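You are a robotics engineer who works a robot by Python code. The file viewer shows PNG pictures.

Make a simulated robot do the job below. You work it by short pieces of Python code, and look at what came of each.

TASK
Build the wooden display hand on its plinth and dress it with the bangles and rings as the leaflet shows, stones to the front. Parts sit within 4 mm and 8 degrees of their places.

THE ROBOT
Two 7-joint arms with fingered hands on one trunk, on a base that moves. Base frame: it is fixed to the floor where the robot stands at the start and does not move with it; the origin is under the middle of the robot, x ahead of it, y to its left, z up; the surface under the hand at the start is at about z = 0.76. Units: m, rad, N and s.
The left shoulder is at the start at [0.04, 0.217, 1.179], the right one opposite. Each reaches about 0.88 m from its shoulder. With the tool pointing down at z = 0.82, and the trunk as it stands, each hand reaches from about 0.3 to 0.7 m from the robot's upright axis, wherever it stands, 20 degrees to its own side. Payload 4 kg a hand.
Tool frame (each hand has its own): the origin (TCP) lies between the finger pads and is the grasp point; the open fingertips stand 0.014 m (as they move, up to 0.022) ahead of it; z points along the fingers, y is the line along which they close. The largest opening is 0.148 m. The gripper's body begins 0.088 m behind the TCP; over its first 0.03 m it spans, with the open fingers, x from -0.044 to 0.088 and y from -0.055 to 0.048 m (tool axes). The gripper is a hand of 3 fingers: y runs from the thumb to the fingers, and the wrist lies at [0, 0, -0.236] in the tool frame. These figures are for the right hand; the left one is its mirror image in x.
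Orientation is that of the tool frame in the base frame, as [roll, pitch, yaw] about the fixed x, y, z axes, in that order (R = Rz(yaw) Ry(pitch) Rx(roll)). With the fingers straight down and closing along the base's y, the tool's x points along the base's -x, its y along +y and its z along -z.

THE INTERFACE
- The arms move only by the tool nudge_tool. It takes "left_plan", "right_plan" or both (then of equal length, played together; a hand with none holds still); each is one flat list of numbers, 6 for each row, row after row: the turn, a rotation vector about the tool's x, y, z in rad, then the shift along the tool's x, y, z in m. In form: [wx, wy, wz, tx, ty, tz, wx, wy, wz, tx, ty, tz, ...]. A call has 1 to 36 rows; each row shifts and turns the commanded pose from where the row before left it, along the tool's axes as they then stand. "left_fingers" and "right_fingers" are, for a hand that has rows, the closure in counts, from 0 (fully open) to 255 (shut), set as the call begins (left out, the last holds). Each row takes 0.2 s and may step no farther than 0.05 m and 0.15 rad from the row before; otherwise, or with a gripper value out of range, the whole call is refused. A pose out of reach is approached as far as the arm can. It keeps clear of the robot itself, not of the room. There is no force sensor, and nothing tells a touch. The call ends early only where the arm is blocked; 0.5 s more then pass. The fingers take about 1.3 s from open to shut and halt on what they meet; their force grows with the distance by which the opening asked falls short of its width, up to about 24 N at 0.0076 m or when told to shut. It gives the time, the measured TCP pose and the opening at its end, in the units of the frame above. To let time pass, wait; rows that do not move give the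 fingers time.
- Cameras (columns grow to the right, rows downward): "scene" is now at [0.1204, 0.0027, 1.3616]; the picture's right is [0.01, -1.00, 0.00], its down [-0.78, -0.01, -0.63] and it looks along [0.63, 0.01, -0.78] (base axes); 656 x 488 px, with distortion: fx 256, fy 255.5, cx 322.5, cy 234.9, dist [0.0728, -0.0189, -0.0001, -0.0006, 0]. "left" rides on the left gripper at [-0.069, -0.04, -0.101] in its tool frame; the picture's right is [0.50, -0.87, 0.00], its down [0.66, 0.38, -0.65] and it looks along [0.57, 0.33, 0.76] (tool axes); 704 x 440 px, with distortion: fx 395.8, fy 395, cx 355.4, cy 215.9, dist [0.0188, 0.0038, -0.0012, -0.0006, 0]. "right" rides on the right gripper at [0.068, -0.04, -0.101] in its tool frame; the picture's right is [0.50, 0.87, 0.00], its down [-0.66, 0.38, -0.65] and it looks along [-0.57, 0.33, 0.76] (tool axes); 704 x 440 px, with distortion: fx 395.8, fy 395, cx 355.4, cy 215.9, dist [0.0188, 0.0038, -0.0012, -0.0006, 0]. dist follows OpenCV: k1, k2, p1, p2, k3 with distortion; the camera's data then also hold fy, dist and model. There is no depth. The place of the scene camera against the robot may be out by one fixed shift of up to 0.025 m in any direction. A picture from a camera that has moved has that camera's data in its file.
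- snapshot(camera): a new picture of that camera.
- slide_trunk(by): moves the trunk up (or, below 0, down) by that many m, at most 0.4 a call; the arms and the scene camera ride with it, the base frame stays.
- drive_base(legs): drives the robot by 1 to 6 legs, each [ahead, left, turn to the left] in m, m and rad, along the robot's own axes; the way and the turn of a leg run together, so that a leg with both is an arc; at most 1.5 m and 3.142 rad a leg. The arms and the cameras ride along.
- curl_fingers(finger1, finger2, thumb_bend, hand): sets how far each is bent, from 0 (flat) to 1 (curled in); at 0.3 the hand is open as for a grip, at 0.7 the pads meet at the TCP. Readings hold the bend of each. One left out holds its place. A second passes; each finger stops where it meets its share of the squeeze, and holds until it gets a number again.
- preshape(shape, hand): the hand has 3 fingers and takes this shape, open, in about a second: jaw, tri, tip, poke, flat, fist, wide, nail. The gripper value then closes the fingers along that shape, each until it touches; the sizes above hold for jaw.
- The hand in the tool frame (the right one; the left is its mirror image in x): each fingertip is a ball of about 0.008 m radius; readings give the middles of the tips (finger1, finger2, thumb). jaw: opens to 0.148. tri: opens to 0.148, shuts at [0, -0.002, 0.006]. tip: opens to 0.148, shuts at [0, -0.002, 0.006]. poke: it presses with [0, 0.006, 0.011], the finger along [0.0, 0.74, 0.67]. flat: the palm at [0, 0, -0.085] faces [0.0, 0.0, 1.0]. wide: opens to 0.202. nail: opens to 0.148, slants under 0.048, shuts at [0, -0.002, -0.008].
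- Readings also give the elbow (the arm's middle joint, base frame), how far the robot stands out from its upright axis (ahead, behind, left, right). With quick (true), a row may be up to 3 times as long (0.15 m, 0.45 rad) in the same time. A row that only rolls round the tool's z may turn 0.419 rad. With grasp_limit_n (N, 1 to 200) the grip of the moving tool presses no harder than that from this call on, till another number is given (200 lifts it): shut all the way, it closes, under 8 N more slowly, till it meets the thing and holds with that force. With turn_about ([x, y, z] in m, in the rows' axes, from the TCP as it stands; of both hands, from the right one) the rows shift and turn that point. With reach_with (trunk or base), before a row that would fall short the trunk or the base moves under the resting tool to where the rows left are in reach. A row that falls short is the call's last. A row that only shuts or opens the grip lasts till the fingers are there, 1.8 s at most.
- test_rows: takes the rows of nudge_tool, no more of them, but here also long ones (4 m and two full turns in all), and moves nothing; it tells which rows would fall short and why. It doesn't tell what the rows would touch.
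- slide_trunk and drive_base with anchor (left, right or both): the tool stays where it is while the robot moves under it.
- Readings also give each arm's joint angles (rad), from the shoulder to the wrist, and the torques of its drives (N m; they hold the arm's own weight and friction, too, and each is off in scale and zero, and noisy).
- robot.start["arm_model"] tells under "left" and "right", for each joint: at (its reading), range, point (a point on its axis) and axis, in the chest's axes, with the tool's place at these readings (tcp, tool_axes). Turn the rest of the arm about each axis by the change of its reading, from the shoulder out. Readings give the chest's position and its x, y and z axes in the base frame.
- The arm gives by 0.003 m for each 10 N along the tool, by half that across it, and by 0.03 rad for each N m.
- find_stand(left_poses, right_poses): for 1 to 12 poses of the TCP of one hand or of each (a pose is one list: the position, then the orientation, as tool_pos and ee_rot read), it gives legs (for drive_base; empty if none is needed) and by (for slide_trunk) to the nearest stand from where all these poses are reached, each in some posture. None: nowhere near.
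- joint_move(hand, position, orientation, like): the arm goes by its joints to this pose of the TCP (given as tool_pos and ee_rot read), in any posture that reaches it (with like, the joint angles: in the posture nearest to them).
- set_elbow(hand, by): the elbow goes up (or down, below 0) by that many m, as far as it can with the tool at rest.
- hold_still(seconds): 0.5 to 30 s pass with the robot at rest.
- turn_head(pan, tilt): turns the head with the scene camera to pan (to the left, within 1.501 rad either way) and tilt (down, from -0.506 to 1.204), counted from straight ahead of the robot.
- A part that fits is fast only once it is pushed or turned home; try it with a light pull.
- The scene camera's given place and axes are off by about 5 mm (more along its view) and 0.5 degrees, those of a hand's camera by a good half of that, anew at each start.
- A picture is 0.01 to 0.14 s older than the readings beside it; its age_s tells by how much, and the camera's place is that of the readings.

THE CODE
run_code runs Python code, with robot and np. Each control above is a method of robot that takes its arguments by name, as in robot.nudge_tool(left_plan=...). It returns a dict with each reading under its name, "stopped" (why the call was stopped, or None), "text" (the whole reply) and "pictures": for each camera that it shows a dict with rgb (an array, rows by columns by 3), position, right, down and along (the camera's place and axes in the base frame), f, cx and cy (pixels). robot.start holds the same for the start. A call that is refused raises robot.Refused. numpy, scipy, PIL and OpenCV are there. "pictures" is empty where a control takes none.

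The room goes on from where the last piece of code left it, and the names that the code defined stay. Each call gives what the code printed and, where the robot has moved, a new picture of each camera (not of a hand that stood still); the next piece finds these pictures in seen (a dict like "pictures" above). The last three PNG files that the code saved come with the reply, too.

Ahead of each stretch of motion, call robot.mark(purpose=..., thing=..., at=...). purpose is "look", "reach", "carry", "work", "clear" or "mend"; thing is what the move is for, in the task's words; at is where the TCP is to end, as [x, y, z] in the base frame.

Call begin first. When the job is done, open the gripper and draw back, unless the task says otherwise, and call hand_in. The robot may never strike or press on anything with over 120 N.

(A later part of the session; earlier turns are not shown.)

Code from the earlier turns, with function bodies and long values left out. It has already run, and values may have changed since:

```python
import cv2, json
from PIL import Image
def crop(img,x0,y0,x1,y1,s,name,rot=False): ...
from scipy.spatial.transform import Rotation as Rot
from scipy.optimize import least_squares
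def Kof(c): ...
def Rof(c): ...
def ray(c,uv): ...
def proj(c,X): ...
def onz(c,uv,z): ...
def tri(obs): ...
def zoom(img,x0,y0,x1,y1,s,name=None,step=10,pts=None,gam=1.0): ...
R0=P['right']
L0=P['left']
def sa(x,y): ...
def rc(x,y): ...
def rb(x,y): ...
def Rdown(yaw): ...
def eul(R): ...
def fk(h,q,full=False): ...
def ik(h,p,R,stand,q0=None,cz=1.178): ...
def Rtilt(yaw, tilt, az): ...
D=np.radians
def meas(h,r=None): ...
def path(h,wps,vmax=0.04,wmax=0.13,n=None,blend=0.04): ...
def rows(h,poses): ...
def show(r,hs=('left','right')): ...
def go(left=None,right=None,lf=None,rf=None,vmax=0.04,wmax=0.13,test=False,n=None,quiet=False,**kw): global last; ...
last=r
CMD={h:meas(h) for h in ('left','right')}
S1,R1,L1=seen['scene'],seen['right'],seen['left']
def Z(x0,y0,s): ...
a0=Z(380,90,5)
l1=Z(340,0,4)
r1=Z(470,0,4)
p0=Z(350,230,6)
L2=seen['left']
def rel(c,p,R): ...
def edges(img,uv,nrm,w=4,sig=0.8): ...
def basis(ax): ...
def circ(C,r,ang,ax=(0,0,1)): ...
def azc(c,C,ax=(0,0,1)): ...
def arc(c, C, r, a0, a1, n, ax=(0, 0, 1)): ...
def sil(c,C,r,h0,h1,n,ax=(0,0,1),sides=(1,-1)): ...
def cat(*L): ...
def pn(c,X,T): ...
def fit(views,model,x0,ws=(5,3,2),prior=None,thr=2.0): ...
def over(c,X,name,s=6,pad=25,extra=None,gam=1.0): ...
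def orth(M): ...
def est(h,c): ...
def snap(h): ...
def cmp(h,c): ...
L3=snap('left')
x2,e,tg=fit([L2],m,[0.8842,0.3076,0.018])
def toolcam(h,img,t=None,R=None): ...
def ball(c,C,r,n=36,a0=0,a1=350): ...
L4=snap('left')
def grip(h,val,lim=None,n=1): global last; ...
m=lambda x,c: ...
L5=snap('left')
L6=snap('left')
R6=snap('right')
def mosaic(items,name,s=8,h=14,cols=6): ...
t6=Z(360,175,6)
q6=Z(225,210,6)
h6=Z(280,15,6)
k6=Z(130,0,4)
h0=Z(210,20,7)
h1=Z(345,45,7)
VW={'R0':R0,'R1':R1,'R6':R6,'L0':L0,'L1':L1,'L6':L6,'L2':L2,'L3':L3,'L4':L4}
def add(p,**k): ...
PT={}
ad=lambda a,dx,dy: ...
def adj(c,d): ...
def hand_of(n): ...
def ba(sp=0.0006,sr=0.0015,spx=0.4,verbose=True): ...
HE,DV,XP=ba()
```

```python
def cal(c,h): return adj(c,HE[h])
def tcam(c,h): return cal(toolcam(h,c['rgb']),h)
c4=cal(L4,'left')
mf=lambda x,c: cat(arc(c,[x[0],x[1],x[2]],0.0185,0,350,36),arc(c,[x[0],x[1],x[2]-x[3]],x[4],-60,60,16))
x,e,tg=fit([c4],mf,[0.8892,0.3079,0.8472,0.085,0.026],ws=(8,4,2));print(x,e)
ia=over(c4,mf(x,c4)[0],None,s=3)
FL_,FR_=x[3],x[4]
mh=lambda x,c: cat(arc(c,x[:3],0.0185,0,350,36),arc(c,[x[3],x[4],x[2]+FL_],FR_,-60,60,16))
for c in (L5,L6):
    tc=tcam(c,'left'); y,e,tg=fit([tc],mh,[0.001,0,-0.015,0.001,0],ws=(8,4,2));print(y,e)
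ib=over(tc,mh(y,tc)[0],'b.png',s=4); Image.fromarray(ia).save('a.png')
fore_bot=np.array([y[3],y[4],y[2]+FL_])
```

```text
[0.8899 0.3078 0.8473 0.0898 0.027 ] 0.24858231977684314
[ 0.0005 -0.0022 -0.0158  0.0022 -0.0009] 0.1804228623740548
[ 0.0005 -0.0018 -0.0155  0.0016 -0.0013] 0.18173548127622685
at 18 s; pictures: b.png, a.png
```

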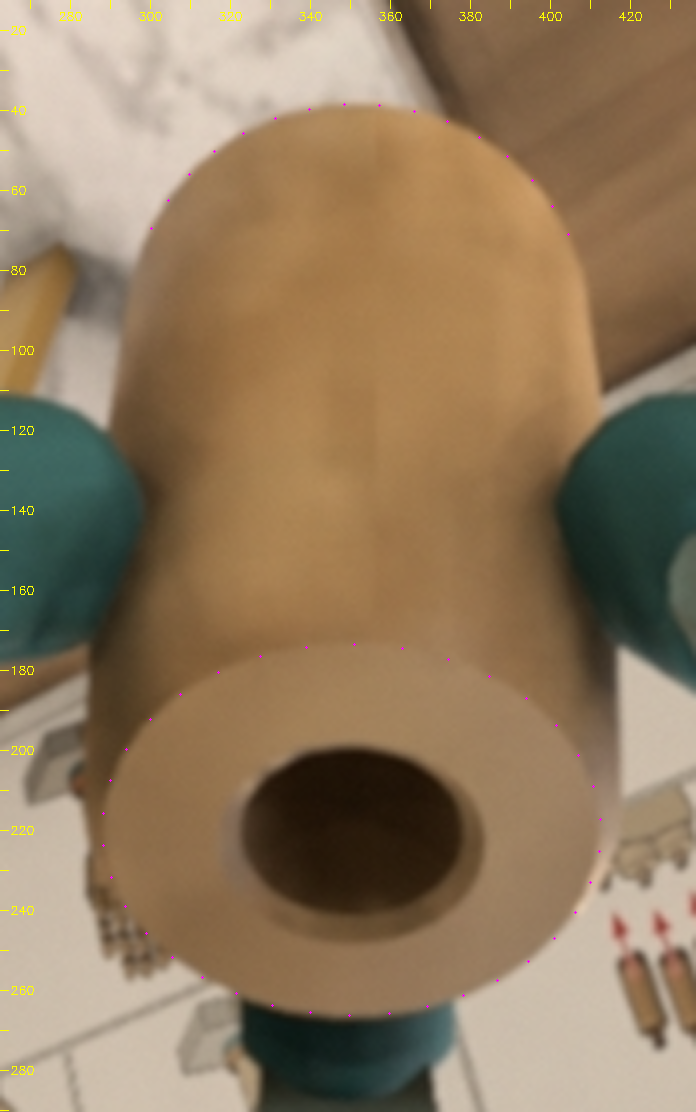

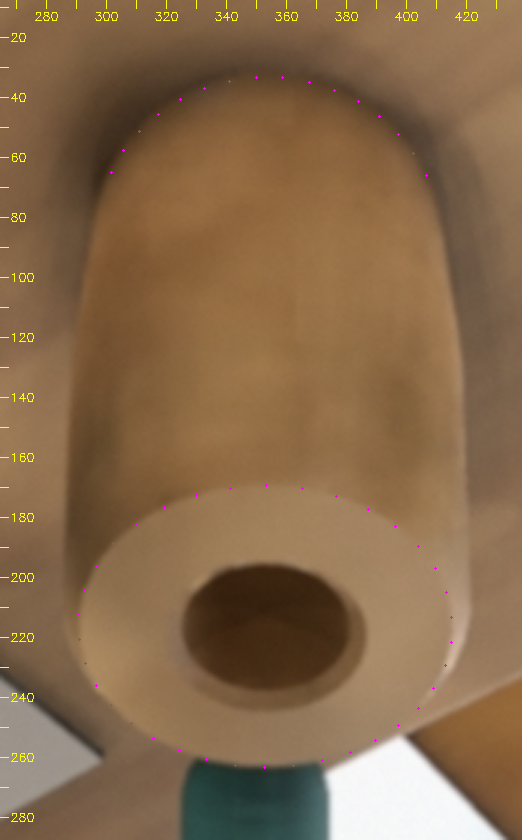

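```python
CMD['left']=est('left',L6); CMD['right']=est('right',R6)
POST=XP['post'].copy()
Rl=Rdown(D(171))
tgt=POST+[0,0,0.009]-Rl@fore_bot
r=go(left=[(tgt+[0,0,0.006],Rl,0.015),(tgt,Rl)],vmax=0.025)
L7=snap('left');R7=snap('right');cmp('left',L7);cmp('right',R7)
p,R=est('left',L7); print('foot',p+R@fore_bot,POST)
c=cal(R7,'right'); B=p+R@fore_bot
X=np.vstack([arc(c,B,0.027,0,350,36)[0],[B],[POST]])
over(c,X,'a.png',s=9)
c=cal(L7,'left'); X=np.vstack([POST-[0,0,k] for k in np.arange(0,0.125,0.01)])
over(c,X,'b.png',s=6,pad=60)
```

```text
left [0.6363 0.1348 0.9961] err mm [ 0.3 -0.9  0.5] deg [-0.47 -0.22  0.4 ] w 0.0398 q [1.417, 0.927, -1.183, 1.983, -2.423, 2.334, 2.175]
t 20.1 stopped None chest [0.1148, 0.1478, 1.1843]
left cam-tool [0.6355 0.1342 0.997 ] vs cmd mm [-0.5 -1.5  1.4] deg [-0.46 -0.19  0.2 ]
right cam-tool [ 0.4972 -0.1324  0.9914] vs cmd mm [ 0.1  0.2 -0. ] deg [-0.03  0.01  0.  ]
foot [0.6375 0.1346 0.9227] [0.6377 0.1367 0.9123]
at 20 s; pictures: scene, left, a.png, b.png
```

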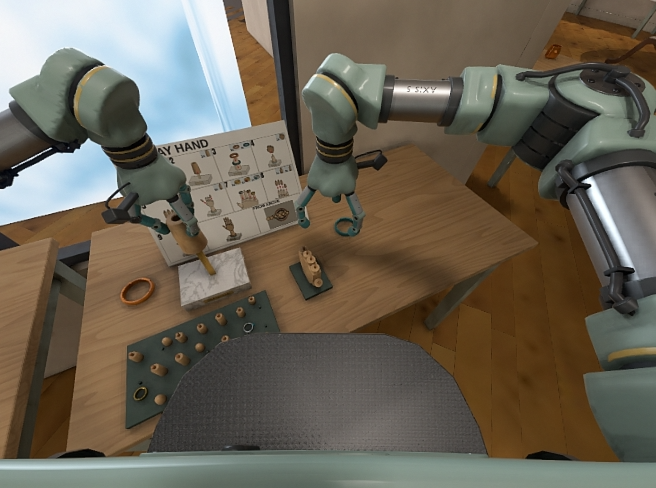

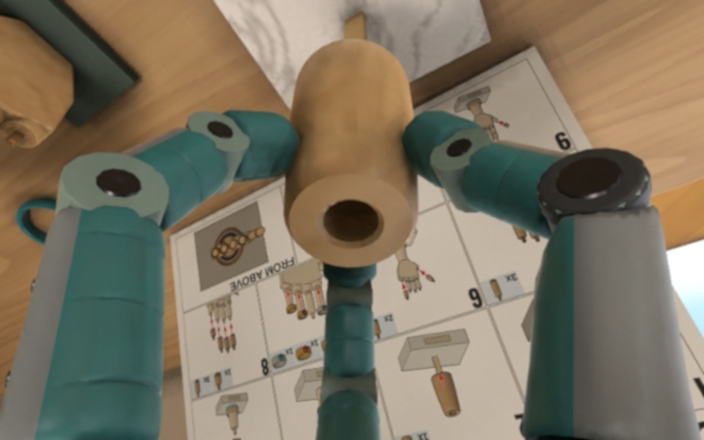

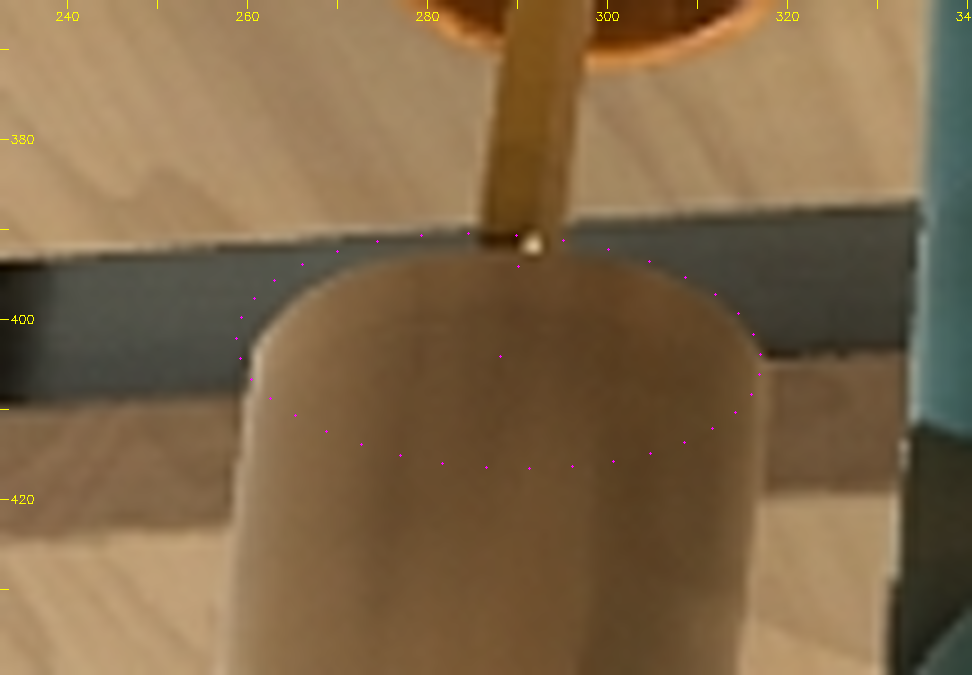

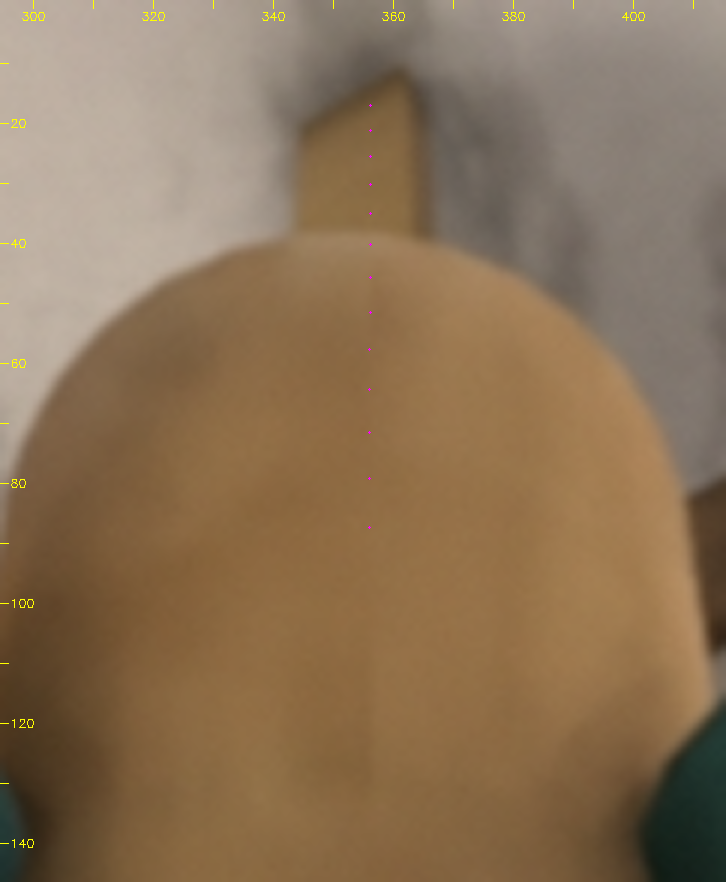

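```python
p0_=CMD['left'][0]+[0,0.0021,0]
r=go(left=[(p0_,Rl,0.002),(p0_-[0,0,0.028],Rl)],vmax=0.006)
L8=snap('left');R8=snap('right');cmp('left',L8)
tc=tcam(L8,'left'); y,e,tg=fit([tc],mh,y,ws=(8,4,2));print(y,e)
p,R=est('left',L8); print('foot',p+R@fore_bot,POST)
zoom(R8['rgb'],230,320,350,440,7,'a.png');
```

```text
left [0.6364 0.1365 0.9696] err mm [ 0.4 -1.3  2. ] deg [-0.53 -0.21  0.18] w 0.04 q [1.34, 0.939, -1.173, 1.997, -2.442, 2.271, 2.201]
t 22.1 stopped None chest [0.1147, 0.1475, 1.1843]
left cam-tool [0.6367 0.137  0.9673] vs cmd mm [ 0.8 -0.8 -0.3] deg [-0.59 -0.27  0.19]
[ 0.0005 -0.0016 -0.0158  0.0016 -0.0002] 0.27698017148337495
foot [0.6389 0.1372 0.893 ] [0.6377 0.1367 0.9123]
at 22 s; pictures: scene, left, a.png
```

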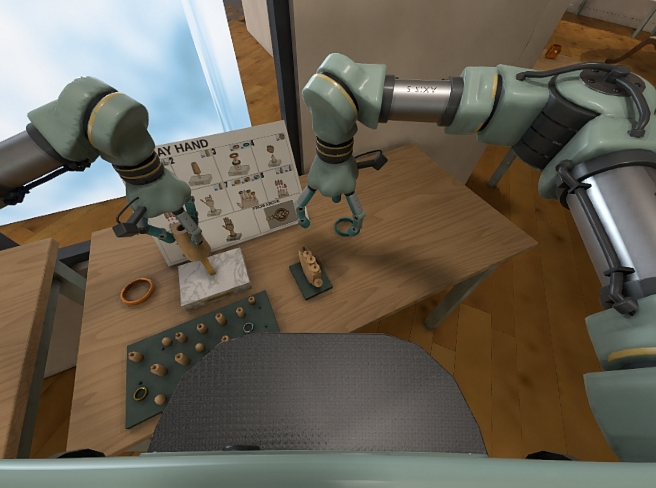

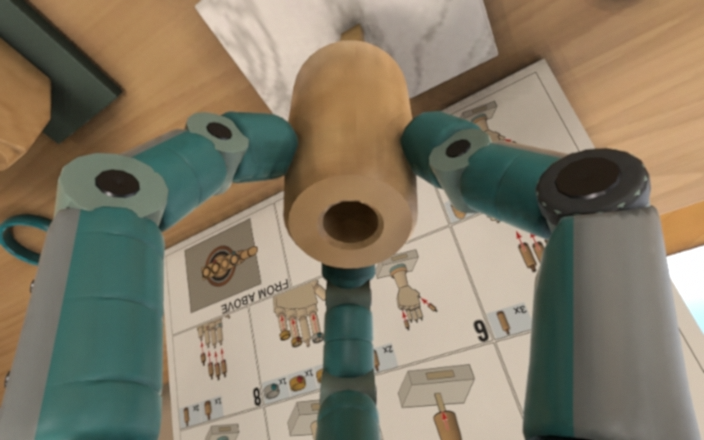

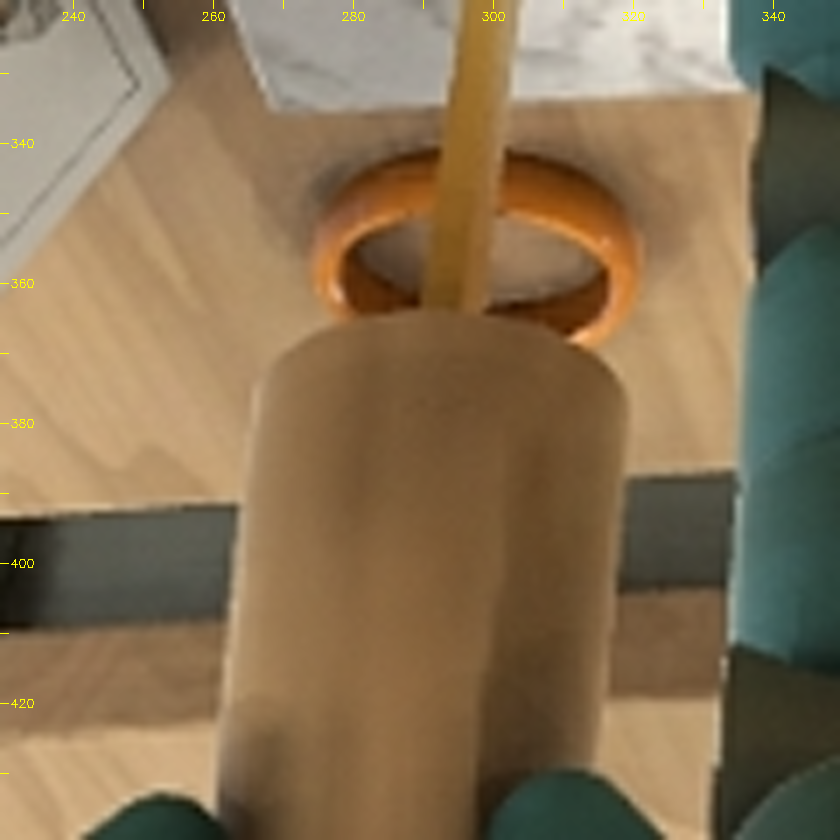

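```python
p0_=CMD['left'][0]
r=go(left=[(p0_+[0,-0.0008,-0.099],Rl)],vmax=0.016)
L9=snap('left');R9=snap('right');cmp('left',L9)
tc=tcam(L9,'left'); y,e,tg=fit([tc],lambda x,c:arc(c,x[:3],0.0185,0,350,36),y[:3],ws=(8,4,2));print(y,e)
p,R=est('left',L9); print('top',p+R@y,POST)
zoom(R9['rgb'],225,240,365,410,7,'a.png');
```

```text
left [0.6362 0.1368 0.8715] err mm [ 0.2 -0.2  2.9] deg [-0.17 -0.5   0.35] w 0.0399 q [1.108, 0.92, -1.183, 1.967, -2.532, 2.07, 2.276]
t 24.3 stopped None chest [0.1148, 0.1476, 1.1843]
left cam-tool [0.6363 0.1353 0.8699] vs cmd mm [ 0.4 -1.7  1.3] deg [-0.19 -0.46  0.16]
[ 0.0018 -0.0003 -0.0151] 0.2234611689758533
top [0.638  0.1354 0.885 ] [0.6377 0.1367 0.9123]
at 24 s; pictures: scene, left, a.png
```

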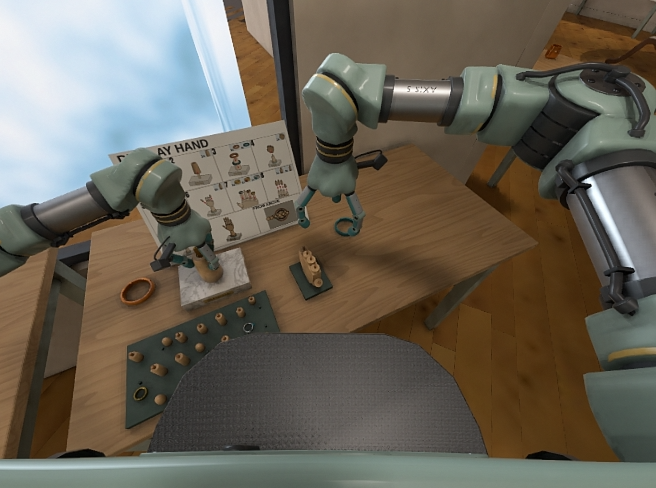

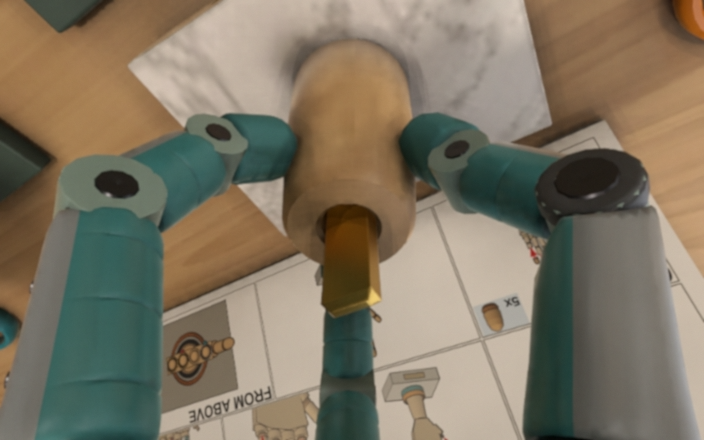

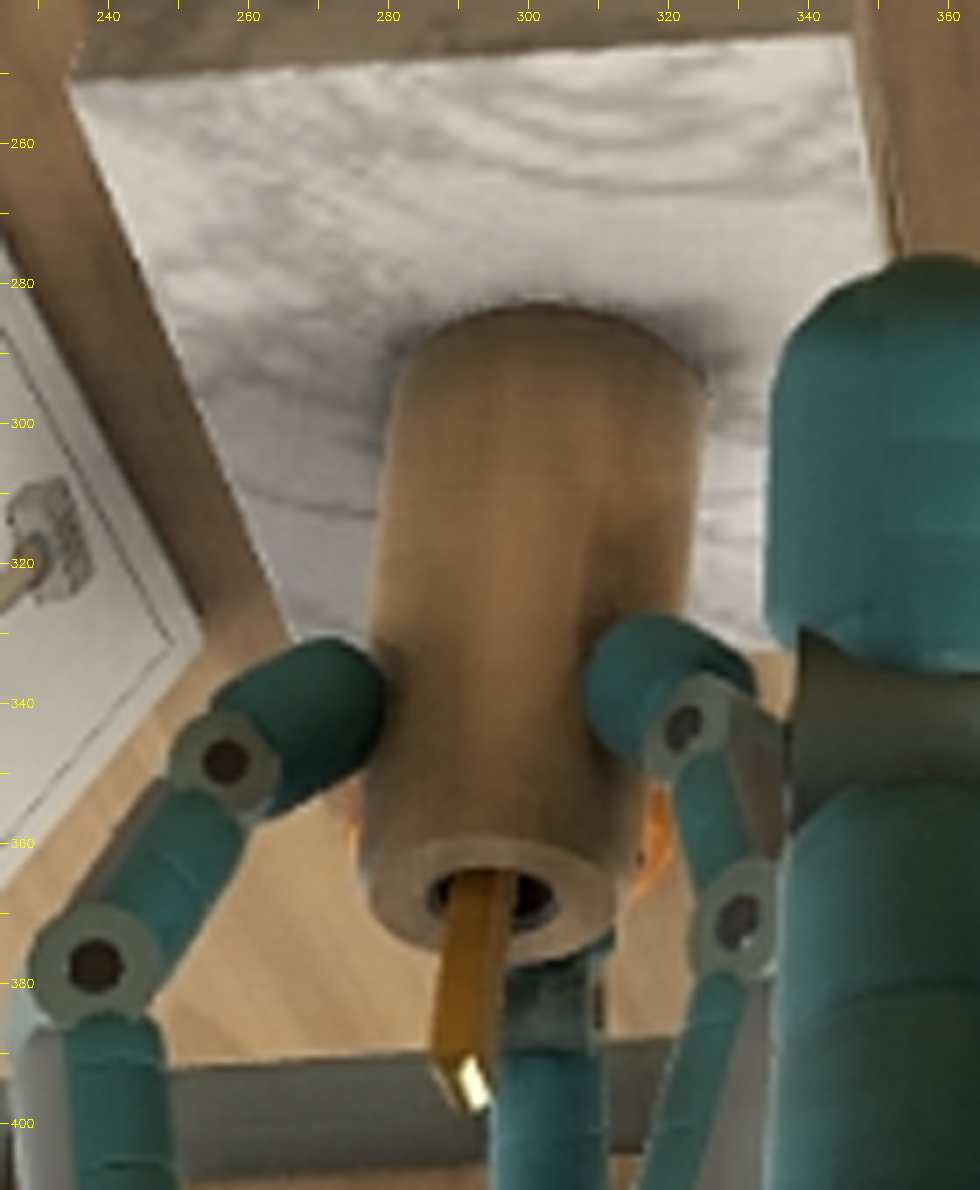

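```python
robot.mark(purpose='clear',thing='forearm of the display hand',at=[0.636,0.137,0.96])
p0_=CMD['left'][0]
r=grip('left',90)
r=go(left=[(p0_+[0,0,0.095],Rl)],vmax=0.03)
L10=snap('left');R10=snap('right');cmp('left',L10)
qL=last['left_joint angles'];qR=last['right_joint angles']
for cz in (1.18,1.26):
  st=(0.108,0.149,D(-10)); print(cz)
  for nm,p,yw in [('tip',[0.638,0.137,1.10],171),('tip',[0.638,0.137,1.10],230),('prox',[0.638,0.137,1.02],230),('S',[0.52,0.083,0.79],200),('red',[0.42,0.09,0.785],200),('T',[0.43,0.31,0.79],200),('T hi',[0.43,0.31,0.9],200),('or',[0.713,0.31,0.775],171)]:
    print('  L',nm,yw,*ik('left',p,Rdown(D(yw)),st,q0=qL,cz=cz))
  for nm,p,yw in [('teal',[0.60,-0.255,0.775],45),('post',[0.638,0.137,0.95],20),('palm',[0.507,-0.077,0.84],85),('palmpost',[0.638,0.137,0.99],-5)]:
    print('  R',nm,yw,*ik('right',p,Rdown(D(yw)),st,q0=qR,cz=cz))
```

```text
left [0.6363 0.1347 0.8691] err mm [ 0.3 -2.3  0.5] deg [-0.17 -0.5   0.35] w 0.0947 q [1.107, 0.92, -1.183, 1.965, -2.534, 2.068, 2.276]
t 25.7 stopped None chest [0.1146, 0.1477, 1.1843]
[[-0.0484, 0.028, 0.0062], [0.0484, 0.0277, 0.0061], [0.0004, -0.0561, 0.005]] [0.44, 0.44, 0.45]
left [0.6363 0.1356 0.9639] err mm [ 0.3 -1.4  0.3] deg [-0.17 -0.5   0.35] w 0.0951 q [1.335, 0.932, -1.182, 1.997, -2.452, 2.269, 2.208]
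t 27.4 stopped None chest [0.1146, 0.1477, 1.1843]
left cam-tool [0.6362 0.1363 0.9634] vs cmd mm [ 0.3 -0.7 -0.2] deg [-0.08 -0.44  0.16]
1.18
  L tip 171 [ 1.7098  0.3281 -1.2885  1.4564 -2.421   2.4608  1.7993] 6.354216170696735e-06
  L tip 230 [ 1.7098  0.3279 -1.2885  1.4562 -2.421   2.4608  2.8291] 6.3564725966122025e-06
  L prox 230 [ 1.541   0.3529 -1.2844  1.5488 -2.4709  2.3422  2.9368] 4.928709209720252e-06
  L S 200 [ 1.0833  0.2536 -1.4536  1.7795 -2.7071  2.0272  2.8969] 3.2933368511834384e-06
  L red 200 [ 0.9764  0.2414 -1.4425  1.9938 -2.8123  2.1929  2.952 ] 0.028385118602895793
  L T 200 [ 0.901   0.9148 -1.4449  2.4348 -2.7805  1.96    2.9372] 4.3802295386871405e-06
  L T hi 200 [ 1.2821  0.9172 -1.4359  2.4633 -2.371   2.0229  2.952 ] 0.026121086132221277
  L or 171 [ 1.0552  0.5988 -1.1877  1.2855 -2.574   1.8454  1.6196] 6.1258129196911414e-06
  R teal 45 [ 1.2963  0.739  -1.6645  1.3194 -2.1356  1.492   0.7888] 2.8309099914850477e-06
  R post 20 [ 1.6188 -0.0325 -1.6442  1.2174 -2.0767  1.8394  1.7123] 4.78515906623783e-06
  R palm 85 [ 1.4423  0.6508 -1.7616  1.9889 -2.2647  1.6401  0.7886] 3.590565086888108e-06
  R palmpost -5 [ 1.6898 -0.0346 -1.6241  1.2061 -2.0451  1.8989  2.1105] 5.079934588361984e-06
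1.26
  L tip 171 [ 1.541   0.353  -1.2845  1.5489 -2.4708  2.3421  1.9071] 4.927589909936717e-06
  L tip 230 [ 1.541   0.3529 -1.2844  1.5488 -2.4709  2.3422  2.9368] 4.928709209720252e-06
  L prox 230 [ 1.3497  0.3531 -1.2469  1.5763 -2.609   2.2844  2.952 ] 3.717786177266251e-06
  L S 200 [ 0.9371  0.2329 -1.4746  1.6263 -2.7807  1.8735  2.8682] 4.317328788842782e-06
  L red 200 [ 0.8655  0.2463 -1.5193  1.8165 -2.8123  1.9539  2.952 ] 0.03307437916015335
  L T 200 [ 0.7908  0.8879 -1.5353  2.2333 -2.8123  1.7137  2.952 ] 0.007402511118821722
  L T hi 200 [ 1.0009  0.9191 -1.4499  2.4633 -2.6852  1.9848  2.952 ] 0.005765671438250819
  L or 171 [ 0.9412  0.5128 -1.1648  1.0894 -2.5769  1.6559  1.6025] 9.454097622459886e-06
  R teal 45 [ 1.1426  0.6521 -1.6361  1.1281 -2.1314  1.3446  0.7594] 4.332291506312459e-06
  R post 20 [ 1.4768 -0.0426 -1.687   1.1851 -2.1401  1.7234  1.7552] 5.031670509201783e-06
  R palm 85 [ 1.2919  0.6153 -1.8123  1.8739 -2.3577  1.5073  0.8138] 3.924747333376719e-06
  R palmpost -5 [ 1.5479 -0.0351 -1.6657  1.2107 -2.1088  1.7811  2.1757] 4.7635962509774855e-06
at 27 s; pictures: scene, left
```

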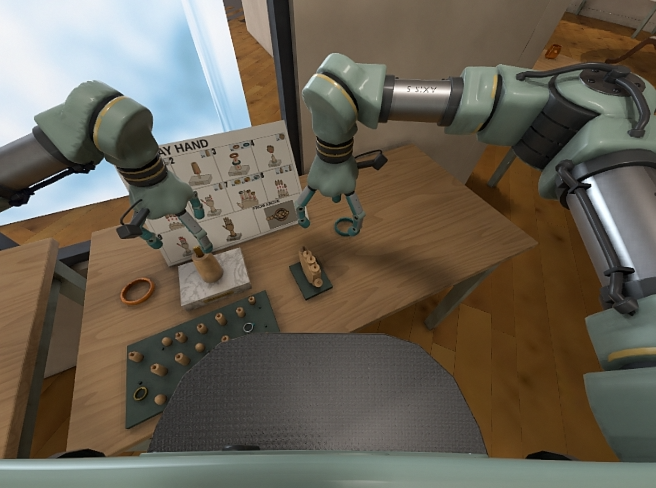

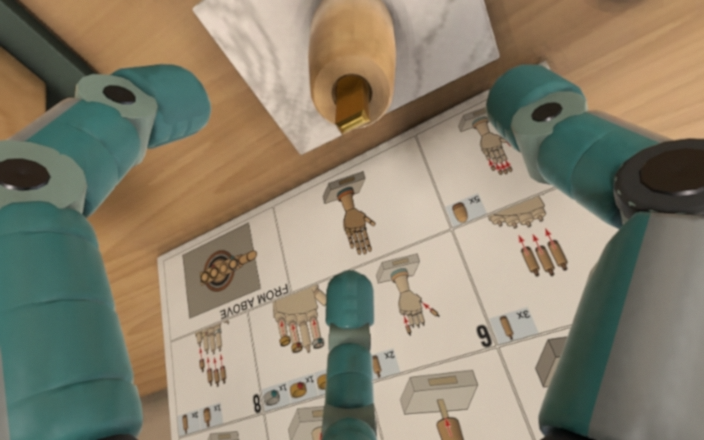

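```python
qLm=np.array(qL);qLm[6]=-1.0
for st,cz in [((0.075,0.14,D(-10)),1.18),((0.075,0.14,D(-10)),1.23),((0.08,0.11,D(-10)),1.23)]:
  print(st,cz)
  for nm,p,R in [('tip',[0.638,0.137,1.10],Rdown(D(-10))),('prox',[0.638,0.137,1.0],Rdown(D(-10))),('thumb',[0.648,0.20,0.97],Rtilt(D(50),D(30),D(-100))),('red',[0.42,0.09,0.785],Rdown(D(-10))),('T',[0.43,0.31,0.79],Rdown(D(-10))),('T hi',[0.43,0.31,0.9],Rdown(D(-10))),('or',[0.713,0.31,0.775],Rdown(D(90)))]:
    print('  L',nm,*ik('left',p,R,st,q0=qLm,cz=cz))
  for nm,p,yw in [('teal',[0.60,-0.255,0.775],45),('post',[0.638,0.137,0.95],20),('post',[0.638,0.137,0.81],20),('palm',[0.507,-0.077,0.84],85),('palmpost',[0.638,0.137,0.99],-5)]:
    print('  R',nm,yw,*ik('right',p,Rdown(D(yw)),st,q0=qR,cz=cz))
print(onz(cal(R1,'right'),(244,187),0.767))
```

```text
(0.075, 0.14, np.float64(-0.17453292519943295)) 1.18
  L tip [ 1.7175  0.3156 -1.3075  1.3147 -2.4522  2.4513 -1.4888] 8.045472032705907e-06
  L prox [ 1.5089  0.3475 -1.2881  1.4251 -2.504   2.298  -1.3522] 6.026567783776255e-06
  L thumb [ 1.1488  0.6323 -0.8547  1.5058 -2.2212  1.9955 -0.4181] 3.4281859850409654e-06
  L red [ 1.0541  0.2782 -1.5376  2.0104 -2.7608  2.0626 -0.5695] 3.1594113238240045e-06
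  L T [ 0.9055  0.9383 -1.3825  2.3366 -2.7102  1.9201 -0.8322] 3.838613287339553e-06
  L T hi [ 1.1592  0.9537 -1.2657  2.4633 -2.4825  2.1455 -0.8538] 0.001831294610898358
  L or [ 1.0914  0.5357 -1.1686  1.0812 -2.5633  1.8166  0.0816] 9.556140273825817e-06
  R teal 45 [ 1.2979  0.636  -1.6445  1.1499 -2.1186  1.5111  0.7089] 3.537833646695988e-06
  R post 20 [ 1.6124 -0.1287 -1.6489  0.9712 -2.0726  1.8513  1.5569] 9.261831923542724e-06
  R post 20 [ 1.3595 -0.173  -1.6981  0.8353 -2.154   1.6364  1.5875] 1.2672135306543976e-05
  R palm 85 [ 1.4406  0.5845 -1.7407  1.855  -2.235   1.6428  0.716 ] 2.8324351844215123e-06
  R palmpost -5 [ 1.6837 -0.1325 -1.6357  0.9575 -2.0475  1.9144  1.9523] 9.759258885066517e-06
(0.075, 0.14, np.float64(-0.17453292519943295)) 1.23
  L tip [ 1.6112  0.3355 -1.293   1.3837 -2.4754  2.3754 -1.411 ] 6.7985341729804534e-06
  L prox [ 1.4105  0.3521 -1.2888  1.4403 -2.5362  2.2177 -1.3092] 5.62269268545261e-06
  L thumb [ 1.0548  0.6254 -0.8543  1.4896 -2.2358  1.9086 -0.433 ] 3.7637921387684333e-06
  L red [ 0.9673  0.279  -1.5765  1.9178 -2.8104  1.9579 -0.5805] 3.6044053245403892e-06
  L T [ 0.8076  0.9132 -1.4162  2.2347 -2.7724  1.803  -0.8247] 4.369442790549324e-06
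  L T hi [ 1.0335  0.953  -1.3201  2.427  -2.6048  2.0543 -0.8441] 3.1237219935432373e-06
  L or [ 1.0243  0.4781 -1.1503  0.9513 -2.5582  1.694   0.0684] 1.2765608038189136e-05
  R teal 45 [ 1.2046  0.5816 -1.6254  1.0282 -2.1144  1.4208  0.6854] 5.109311685203553e-06
  R post 20 [ 1.5232 -0.1336 -1.6677  0.9573 -2.1047  1.7749  1.5883] 9.420250648161832e-06
  R post 20 [ 1.2645 -0.2222 -1.7066  0.6912 -2.1687  1.5528  1.5432] 1.888579689547682e-05
  R palm 85 [ 1.3485  0.5645 -1.7693  1.7914 -2.2875  1.5609  0.7323] 3.0496745499706393e-06
  R palmpost -5 [ 1.5946 -0.1288 -1.6526  0.9714 -2.0791  1.8359  2.0014] 9.219695468844707e-06
(0.08, 0.11, np.float64(-0.17453292519943295)) 1.23
  L tip [ 1.6048  0.4177 -1.2861  1.4691 -2.4669  2.3884 -1.4152] 5.680690294441922e-06
  L prox [ 1.3996  0.4339 -1.2802  1.5242 -2.529   2.2275 -1.3138] 4.562450287923024e-06
  L thumb [ 1.0331  0.6937 -0.8365  1.5202 -2.2076  1.9164 -0.469 ] 3.594881725700546e-06
  L red [ 0.9733  0.3592 -1.6034  2.0033 -2.8028  1.9328 -0.5495] 3.999307793795495e-06
  L T [ 0.778   1.0042 -1.4031  2.257  -2.7463  1.7383 -0.8475] 5.078474166481147e-06
  L T hi [ 1.0012  1.0586 -1.2977  2.4524 -2.5768  1.9981 -0.8863] 3.7570992093969272e-06
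  L or [ 1.0037  0.5452 -1.136   0.9988 -2.5471  1.6932  0.0452] 1.1189637317163559e-05
  R teal 45 [ 1.2093  0.5733 -1.6461  1.1217 -2.1424  1.4228  0.7946] 4.137633214218025e-06
  R post 20 [ 1.5205 -0.2082 -1.6688  0.8968 -2.1032  1.7777  1.6012] 1.1292669586107739e-05
  R post 20 [ 1.2544 -0.3085 -1.7106  0.5987 -2.1648  1.553   1.5372] 2.5817460016716705e-05
  R palm 85 [ 1.3502  0.5019 -1.7795  1.807  -2.3002  1.5712  0.808 ] 2.951603858758417e-06
  R palmpost -5 [ 1.5932 -0.2031 -1.6523  0.9119 -2.0777  1.8387  2.0149] 1.1003142534917311e-05
[ 0.5982 -0.2652  0.767 ]
at 27 s; pictures: none, as the robot has not moved
```

```python
th=D(27.2); V=np.array([[np.sin(th),-(1-np.cos(th))],[1-np.cos(th),np.sin(th)]])/th
al=np.linalg.solve(V,[-0.0198,-0.0118]); print(al)
robot.mark(purpose='reach',thing='teal bangle',at=[0.598,-0.265,0.775])
r=robot.drive_base(legs=[[float(al[0]),float(al[1]),float(th)]],anchor='both'); last=r
print(r['text'])
L11=snap('left');R11=snap('right');cmp('left',L11);cmp('right',R11)
CMD['left']=est('left',L11); CMD['right']=est('right',R11)
```

```text
[-0.0222 -0.0069]
time_s: 31.9
left_tool_pos: [0.6351, 0.1339, 0.9658]
left_ee_rot: [3.136, -0.004, -0.154]
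left_width: 0.0951
left_shape: jaw
left_bend: [0.44, 0.44, 0.45]
left_fingertips: [[-0.0484, 0.028, 0.0062], [0.0484, 0.0277, 0.0061], [0.0004, -0.0561, 0.005]]
left_joint angles: [1.482, 0.258, -1.354, 1.417, -2.445, 2.162, 1.908]
left_joint torques: [20.07, 1.93, 4.3, 1.37, 0.17, 0.06, -0.13]
left_elbow: [0.5152, 0.3883, 1.1583]
right_tool_pos: [0.4985, -0.1337, 0.9903]
right_ee_rot: [-3.14, 0.001, -2.359]
right_width: 0.0955
right_shape: jaw
right_bend: [0.45, 0.45, 0.44]
right_fingertips: [[0.0481, 0.0275, 0.0061], [-0.0478, 0.0278, 0.0054], [-0.0006, -0.0557, 0.0059]]
right_joint angles: [1.717, 0.876, -1.62, 2.03, -2.087, 1.93, 1.208]
right_joint torques: [14.49, -0.82, 6.75, -1.94, 0.01, 0.06, -0.02]
right_elbow: [0.3269, -0.3563, 1.22]
trunk travel left (down, up): [-0.355, 0.151]
robot x, y, heading: [0.0863, 0.1483, -0.111]
stands out: [0.621, 0.276, 0.352, 0.544]
chest position: [0.0911, 0.1484, 1.1837]
chest axes: [[0.9942, -0.1074, -0.0047], [0.1074, 0.9942, 0.001], [0.0046, -0.0015, 1.0]]
head pan, tilt: [0.012, 0.887]
left cam-tool [0.6363 0.1337 0.9633] vs cmd mm [ 0.3 -3.3 -0.3] deg [-0.34 -0.17  0.08]
right cam-tool [ 0.4958 -0.1352  0.9905] vs cmd mm [-1.3 -2.7 -0.9] deg [ 0.18 -0.01  0.28]
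at 32 s; pictures: scene
```

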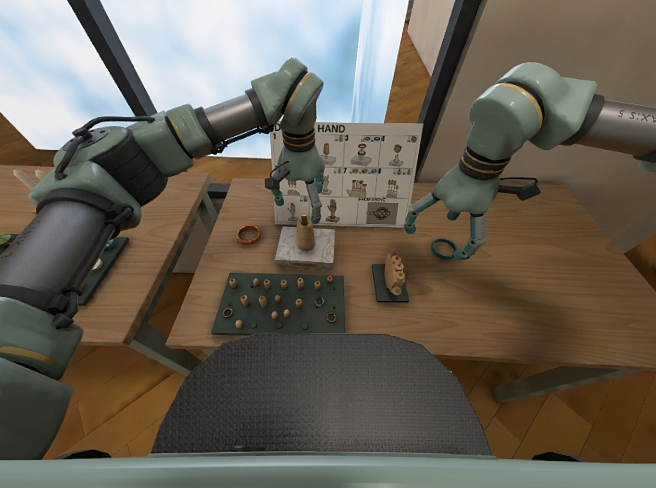

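```python
WL=[([0.69,0.26,0.95],Rdown(D(125))),([0.712,0.31,0.86],Rdown(D(95)))]
WR=[([0.575,-0.235,0.94],Rdown(D(65))),([0.598,-0.265,0.85],Rdown(D(80)))]
go(left=WL,right=WR,test=True)
robot.mark(purpose='reach',thing='teal bangle and orange bangle',at=[0.598,-0.265,0.773])
r=go(left=WL,right=WR,vmax=0.03)
L12=snap('left');R12=snap('right');cmp('left',L12);cmp('right',R12)
```

```text
13 every row is in reach
left fingertips at the last pose, as now bent (base frame): [[0.678, 0.358, 0.856], [0.687, 0.262, 0.856], [0.766, 0.317, 0.856]]
right fingertips at the last pose, as now bent (base frame): [[0.565, -0.304, 0.844], [0.581, -0.21, 0.843], [0.656, -0.272, 0.844]]
left [0.7128 0.311  0.861 ] err mm [0.8 1.  1. ] deg [-0.16 -0.11  0.03] w 0.0951 q [1.429, 0.539, -1.585, 1.211, -2.187, 1.73, 0.344]
right [ 0.6021 -0.2629  0.8504] err mm [4.1 2.1 0.4] deg [ 0.01 -0.27 -0.1 ] w 0.0955 q [1.496, 0.84, -1.761, 1.381, -2.039, 1.564, 0.155]
t 35.9 stopped None chest [0.0906, 0.1483, 1.1835]
left cam-tool [0.7109 0.312  0.859 ] vs cmd mm [-1.1  2.  -1. ] deg [-0.06 -0.07 -0.07]
right cam-tool [ 0.599  -0.2634  0.8522] vs cmd mm [1.  1.6 2.2] deg [ 0.06 -0.21 -0.09]
at 36 s; pictures: scene, right, left
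```

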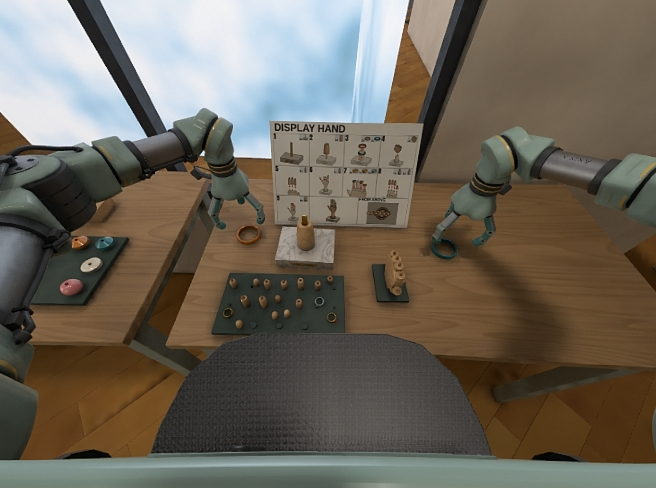

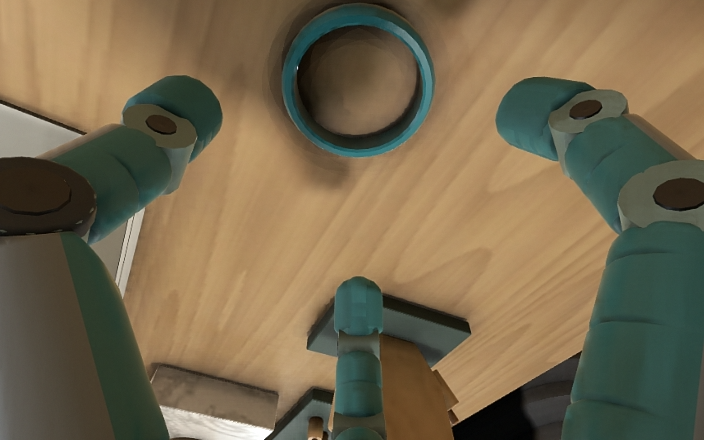

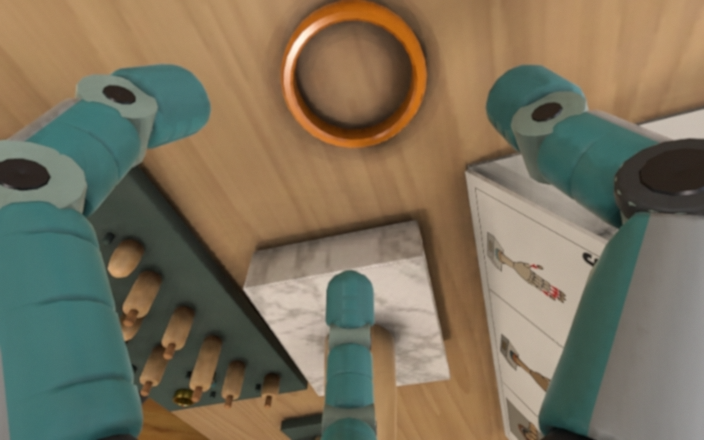

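```python
zoom(L12['rgb'],230,150,490,410,4.5,'a.png')
zoom(R12['rgb'],265,0,450,175,6,'b.png')
zoom(R1['rgb'],200,150,290,225,10,'c.png');
```

```text
at 36 s; pictures: a.png, b.png, c.png
```

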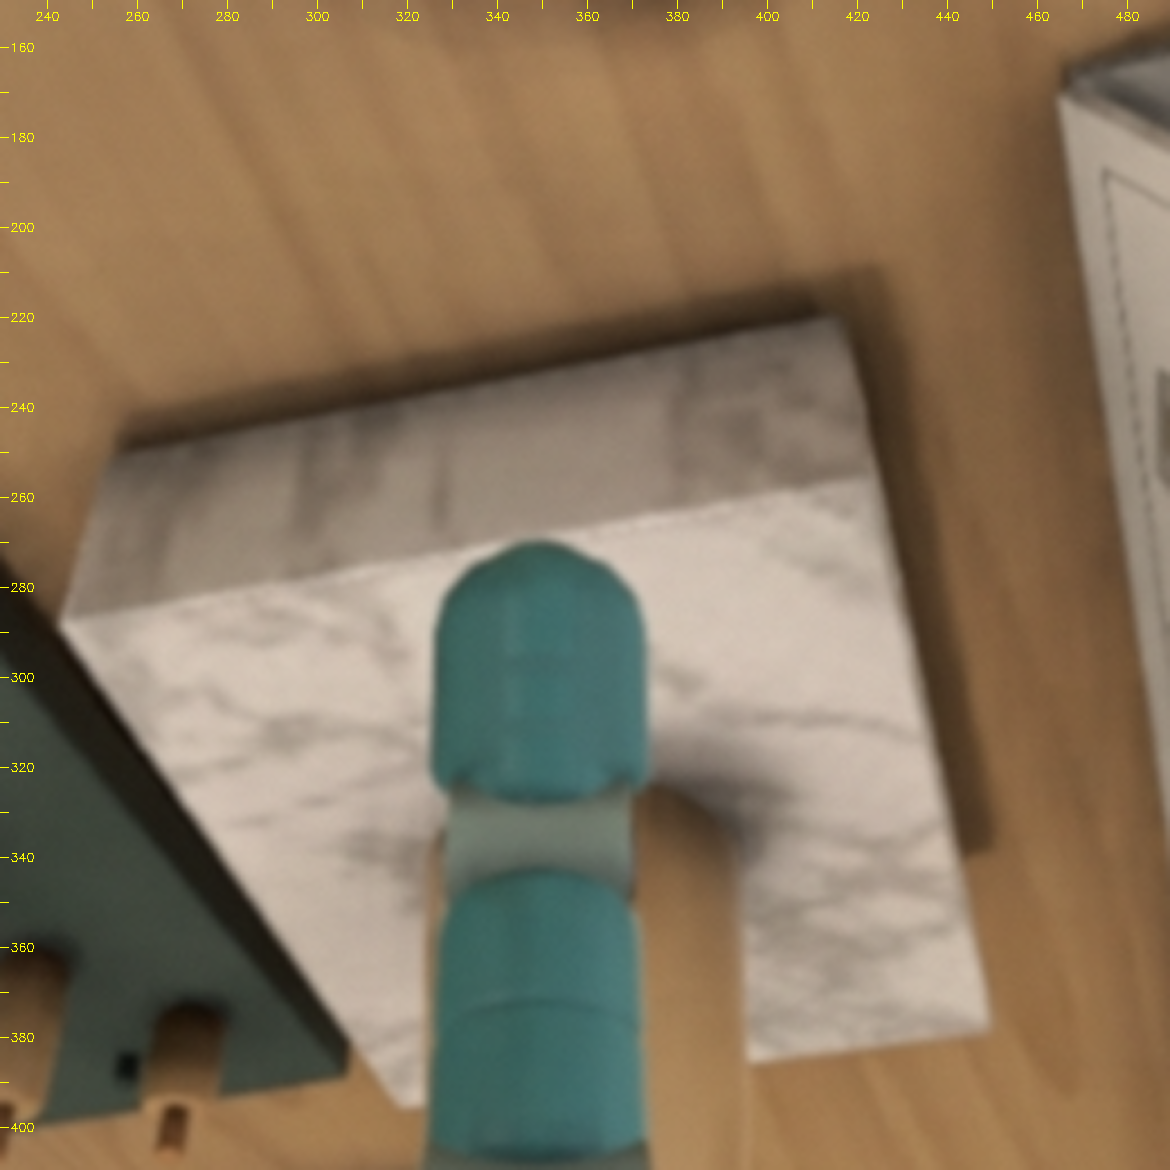

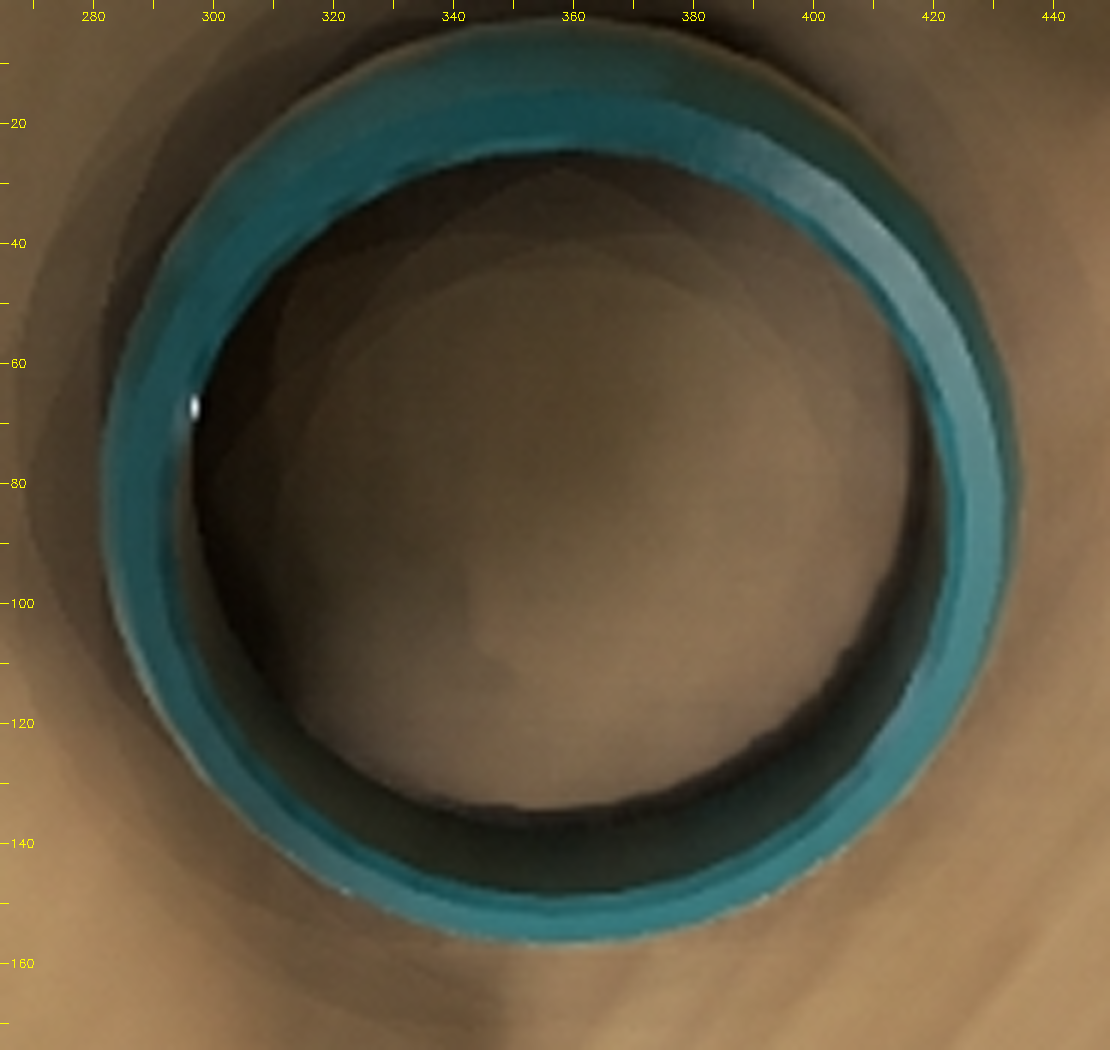

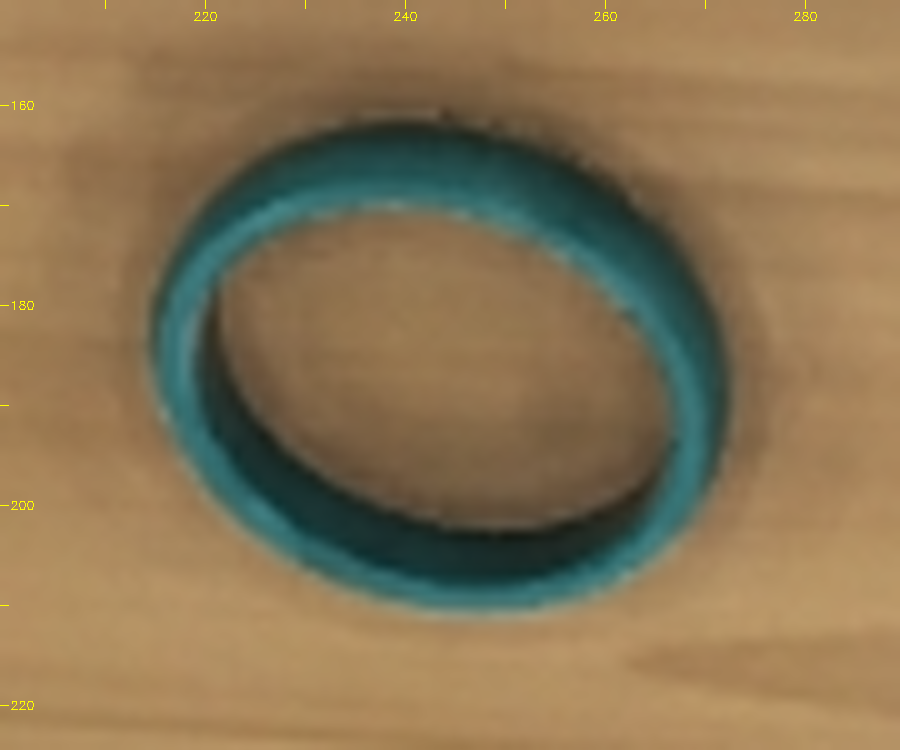

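```python
m12=Z(230,150,4.5)
VW.update(L12=L12,R12=R12)
add('plNL',L12=m12(59,624)); add('plFL',L12=m12(877,476)); add('plFR',L12=m12(991,1028)); add('plNR',L12=m12(400,1109)); add('trayFR',L12=m12(344,1077)); add('lfBL',L12=m12(1058,95))
add('plNLb',L12=m12(117,452),R0=a0(350,748))
add('plNRb',R0=rc(1077,556),R1=r1(186,596),R6=q6(727,81))
HE,DV,XP=ba()
print(XP['plNLb'],XP['plNRb'],XP['post'])
def torus(c,C,R,a,b,n=30,which=(1,-1)):
    C=np.array(C);X=[];T=[]
    for t in np.linspace(0,2*np.pi,n,endpoint=False):
        er=np.array([np.cos(t),np.sin(t),0]); Q=C+R*er; d=c['position']-Q
        dr,dz=d@er/a,d[2]/b; L=np.hypot(dr,dz); ph=np.arctan2(dz,dr); be=np.arccos(min(1,1/L))
        for s in which:
            X.append(Q+a*np.cos(ph-s*be)*er+[0,0,b*np.sin(ph-s*be)]); T.append([-er[1],er[0],0])
    return np.array(X),np.array(T,float)
def vw(n): return adj(VW[n],HE[hand_of(n)]+DV.get(n,0))
mt=lambda x,c: torus(c,x[:3],x[3],x[4],x[5])
xt,e,tg=fit([vw('R1'),vw('R12')],mt,[0.598,-0.265,0.766,0.033,0.003,0.006],ws=(6,3,2));print('teal',xt,e)
over(vw('R12'),mt(xt,vw('R12'))[0],'a.png',s=4)
xo,e,tg=fit([vw('R0'),vw('L1'),vw('L12'),vw('R6')],mt,[0.712,0.31,0.766,0.033,0.003,0.006],ws=(6,3,2));print('orange',xo,e)
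over(vw('L12'),mt(xo,vw('L12'))[0],'b.png',s=4);
```

```text
cost 52.581205802662666 HE mm/mrad [ 2.8011  1.5407 -1.6336  0.2825  0.4471  3.1425] [-0.1191 -3.1291  0.6535  1.9391 -0.466   1.047 ] sd [0.9161 1.2205 1.3418 1.7443 2.4466 2.036  0.8446 1.4601 1.376  1.861  1.6655 1.9539]
R0 [ 0.3 -0.  -0.5  0.4  0.5  0.9] rms 0.28 worst trayNR 0.8
R1 [ 0.2 -0.   0.4 -0.3 -0.3 -0.3] rms 0.18 worst plNRb 0.6
R6 [-0.5 -0.2  0.2  0.2 -0.3 -0.5] rms 0.3 worst plNRb 1.1
L0 [ 0.   0.   0.  -0.   0.1  0.1] rms 0.14 worst gold 0.2
L1 [ 0.3  0.3 -0.  -0.5 -0.2  0.8] rms 0.33 worst trayFL 1.3
L6 [-0.4  0.3 -0.  -0.5 -1.2  0.1] rms 0.3 worst plNR 0.5
L2 [ 0.3 -0.2 -0.1  0.3  0.4  0.1] rms 0.07 worst fore 0.1
L3 [-0.   0.4 -0.  -0.3 -0.   0. ] rms 0.04 worst fore 0.1
L4 [-0.3 -0.5  0.   0.3 -0.2  0. ] rms 0.05 worst fore 0.1
L12 [ 0.3 -0.3 -0.   0.8  1.2 -0.8] rms 0.2 worst trayFR 0.5
[0.5904 0.2212 0.7541] [0.5667 0.0711 0.7595] [0.6377 0.1368 0.9125]
teal [ 0.5987 -0.2633  0.7649  0.0334  0.0019  0.0031] 0.4369209527388011
orange [0.7134 0.3113 0.7702 0.0319 0.0016 0.    ] 0.6379412992261133
at 36 s; pictures: a.png, b.png
```

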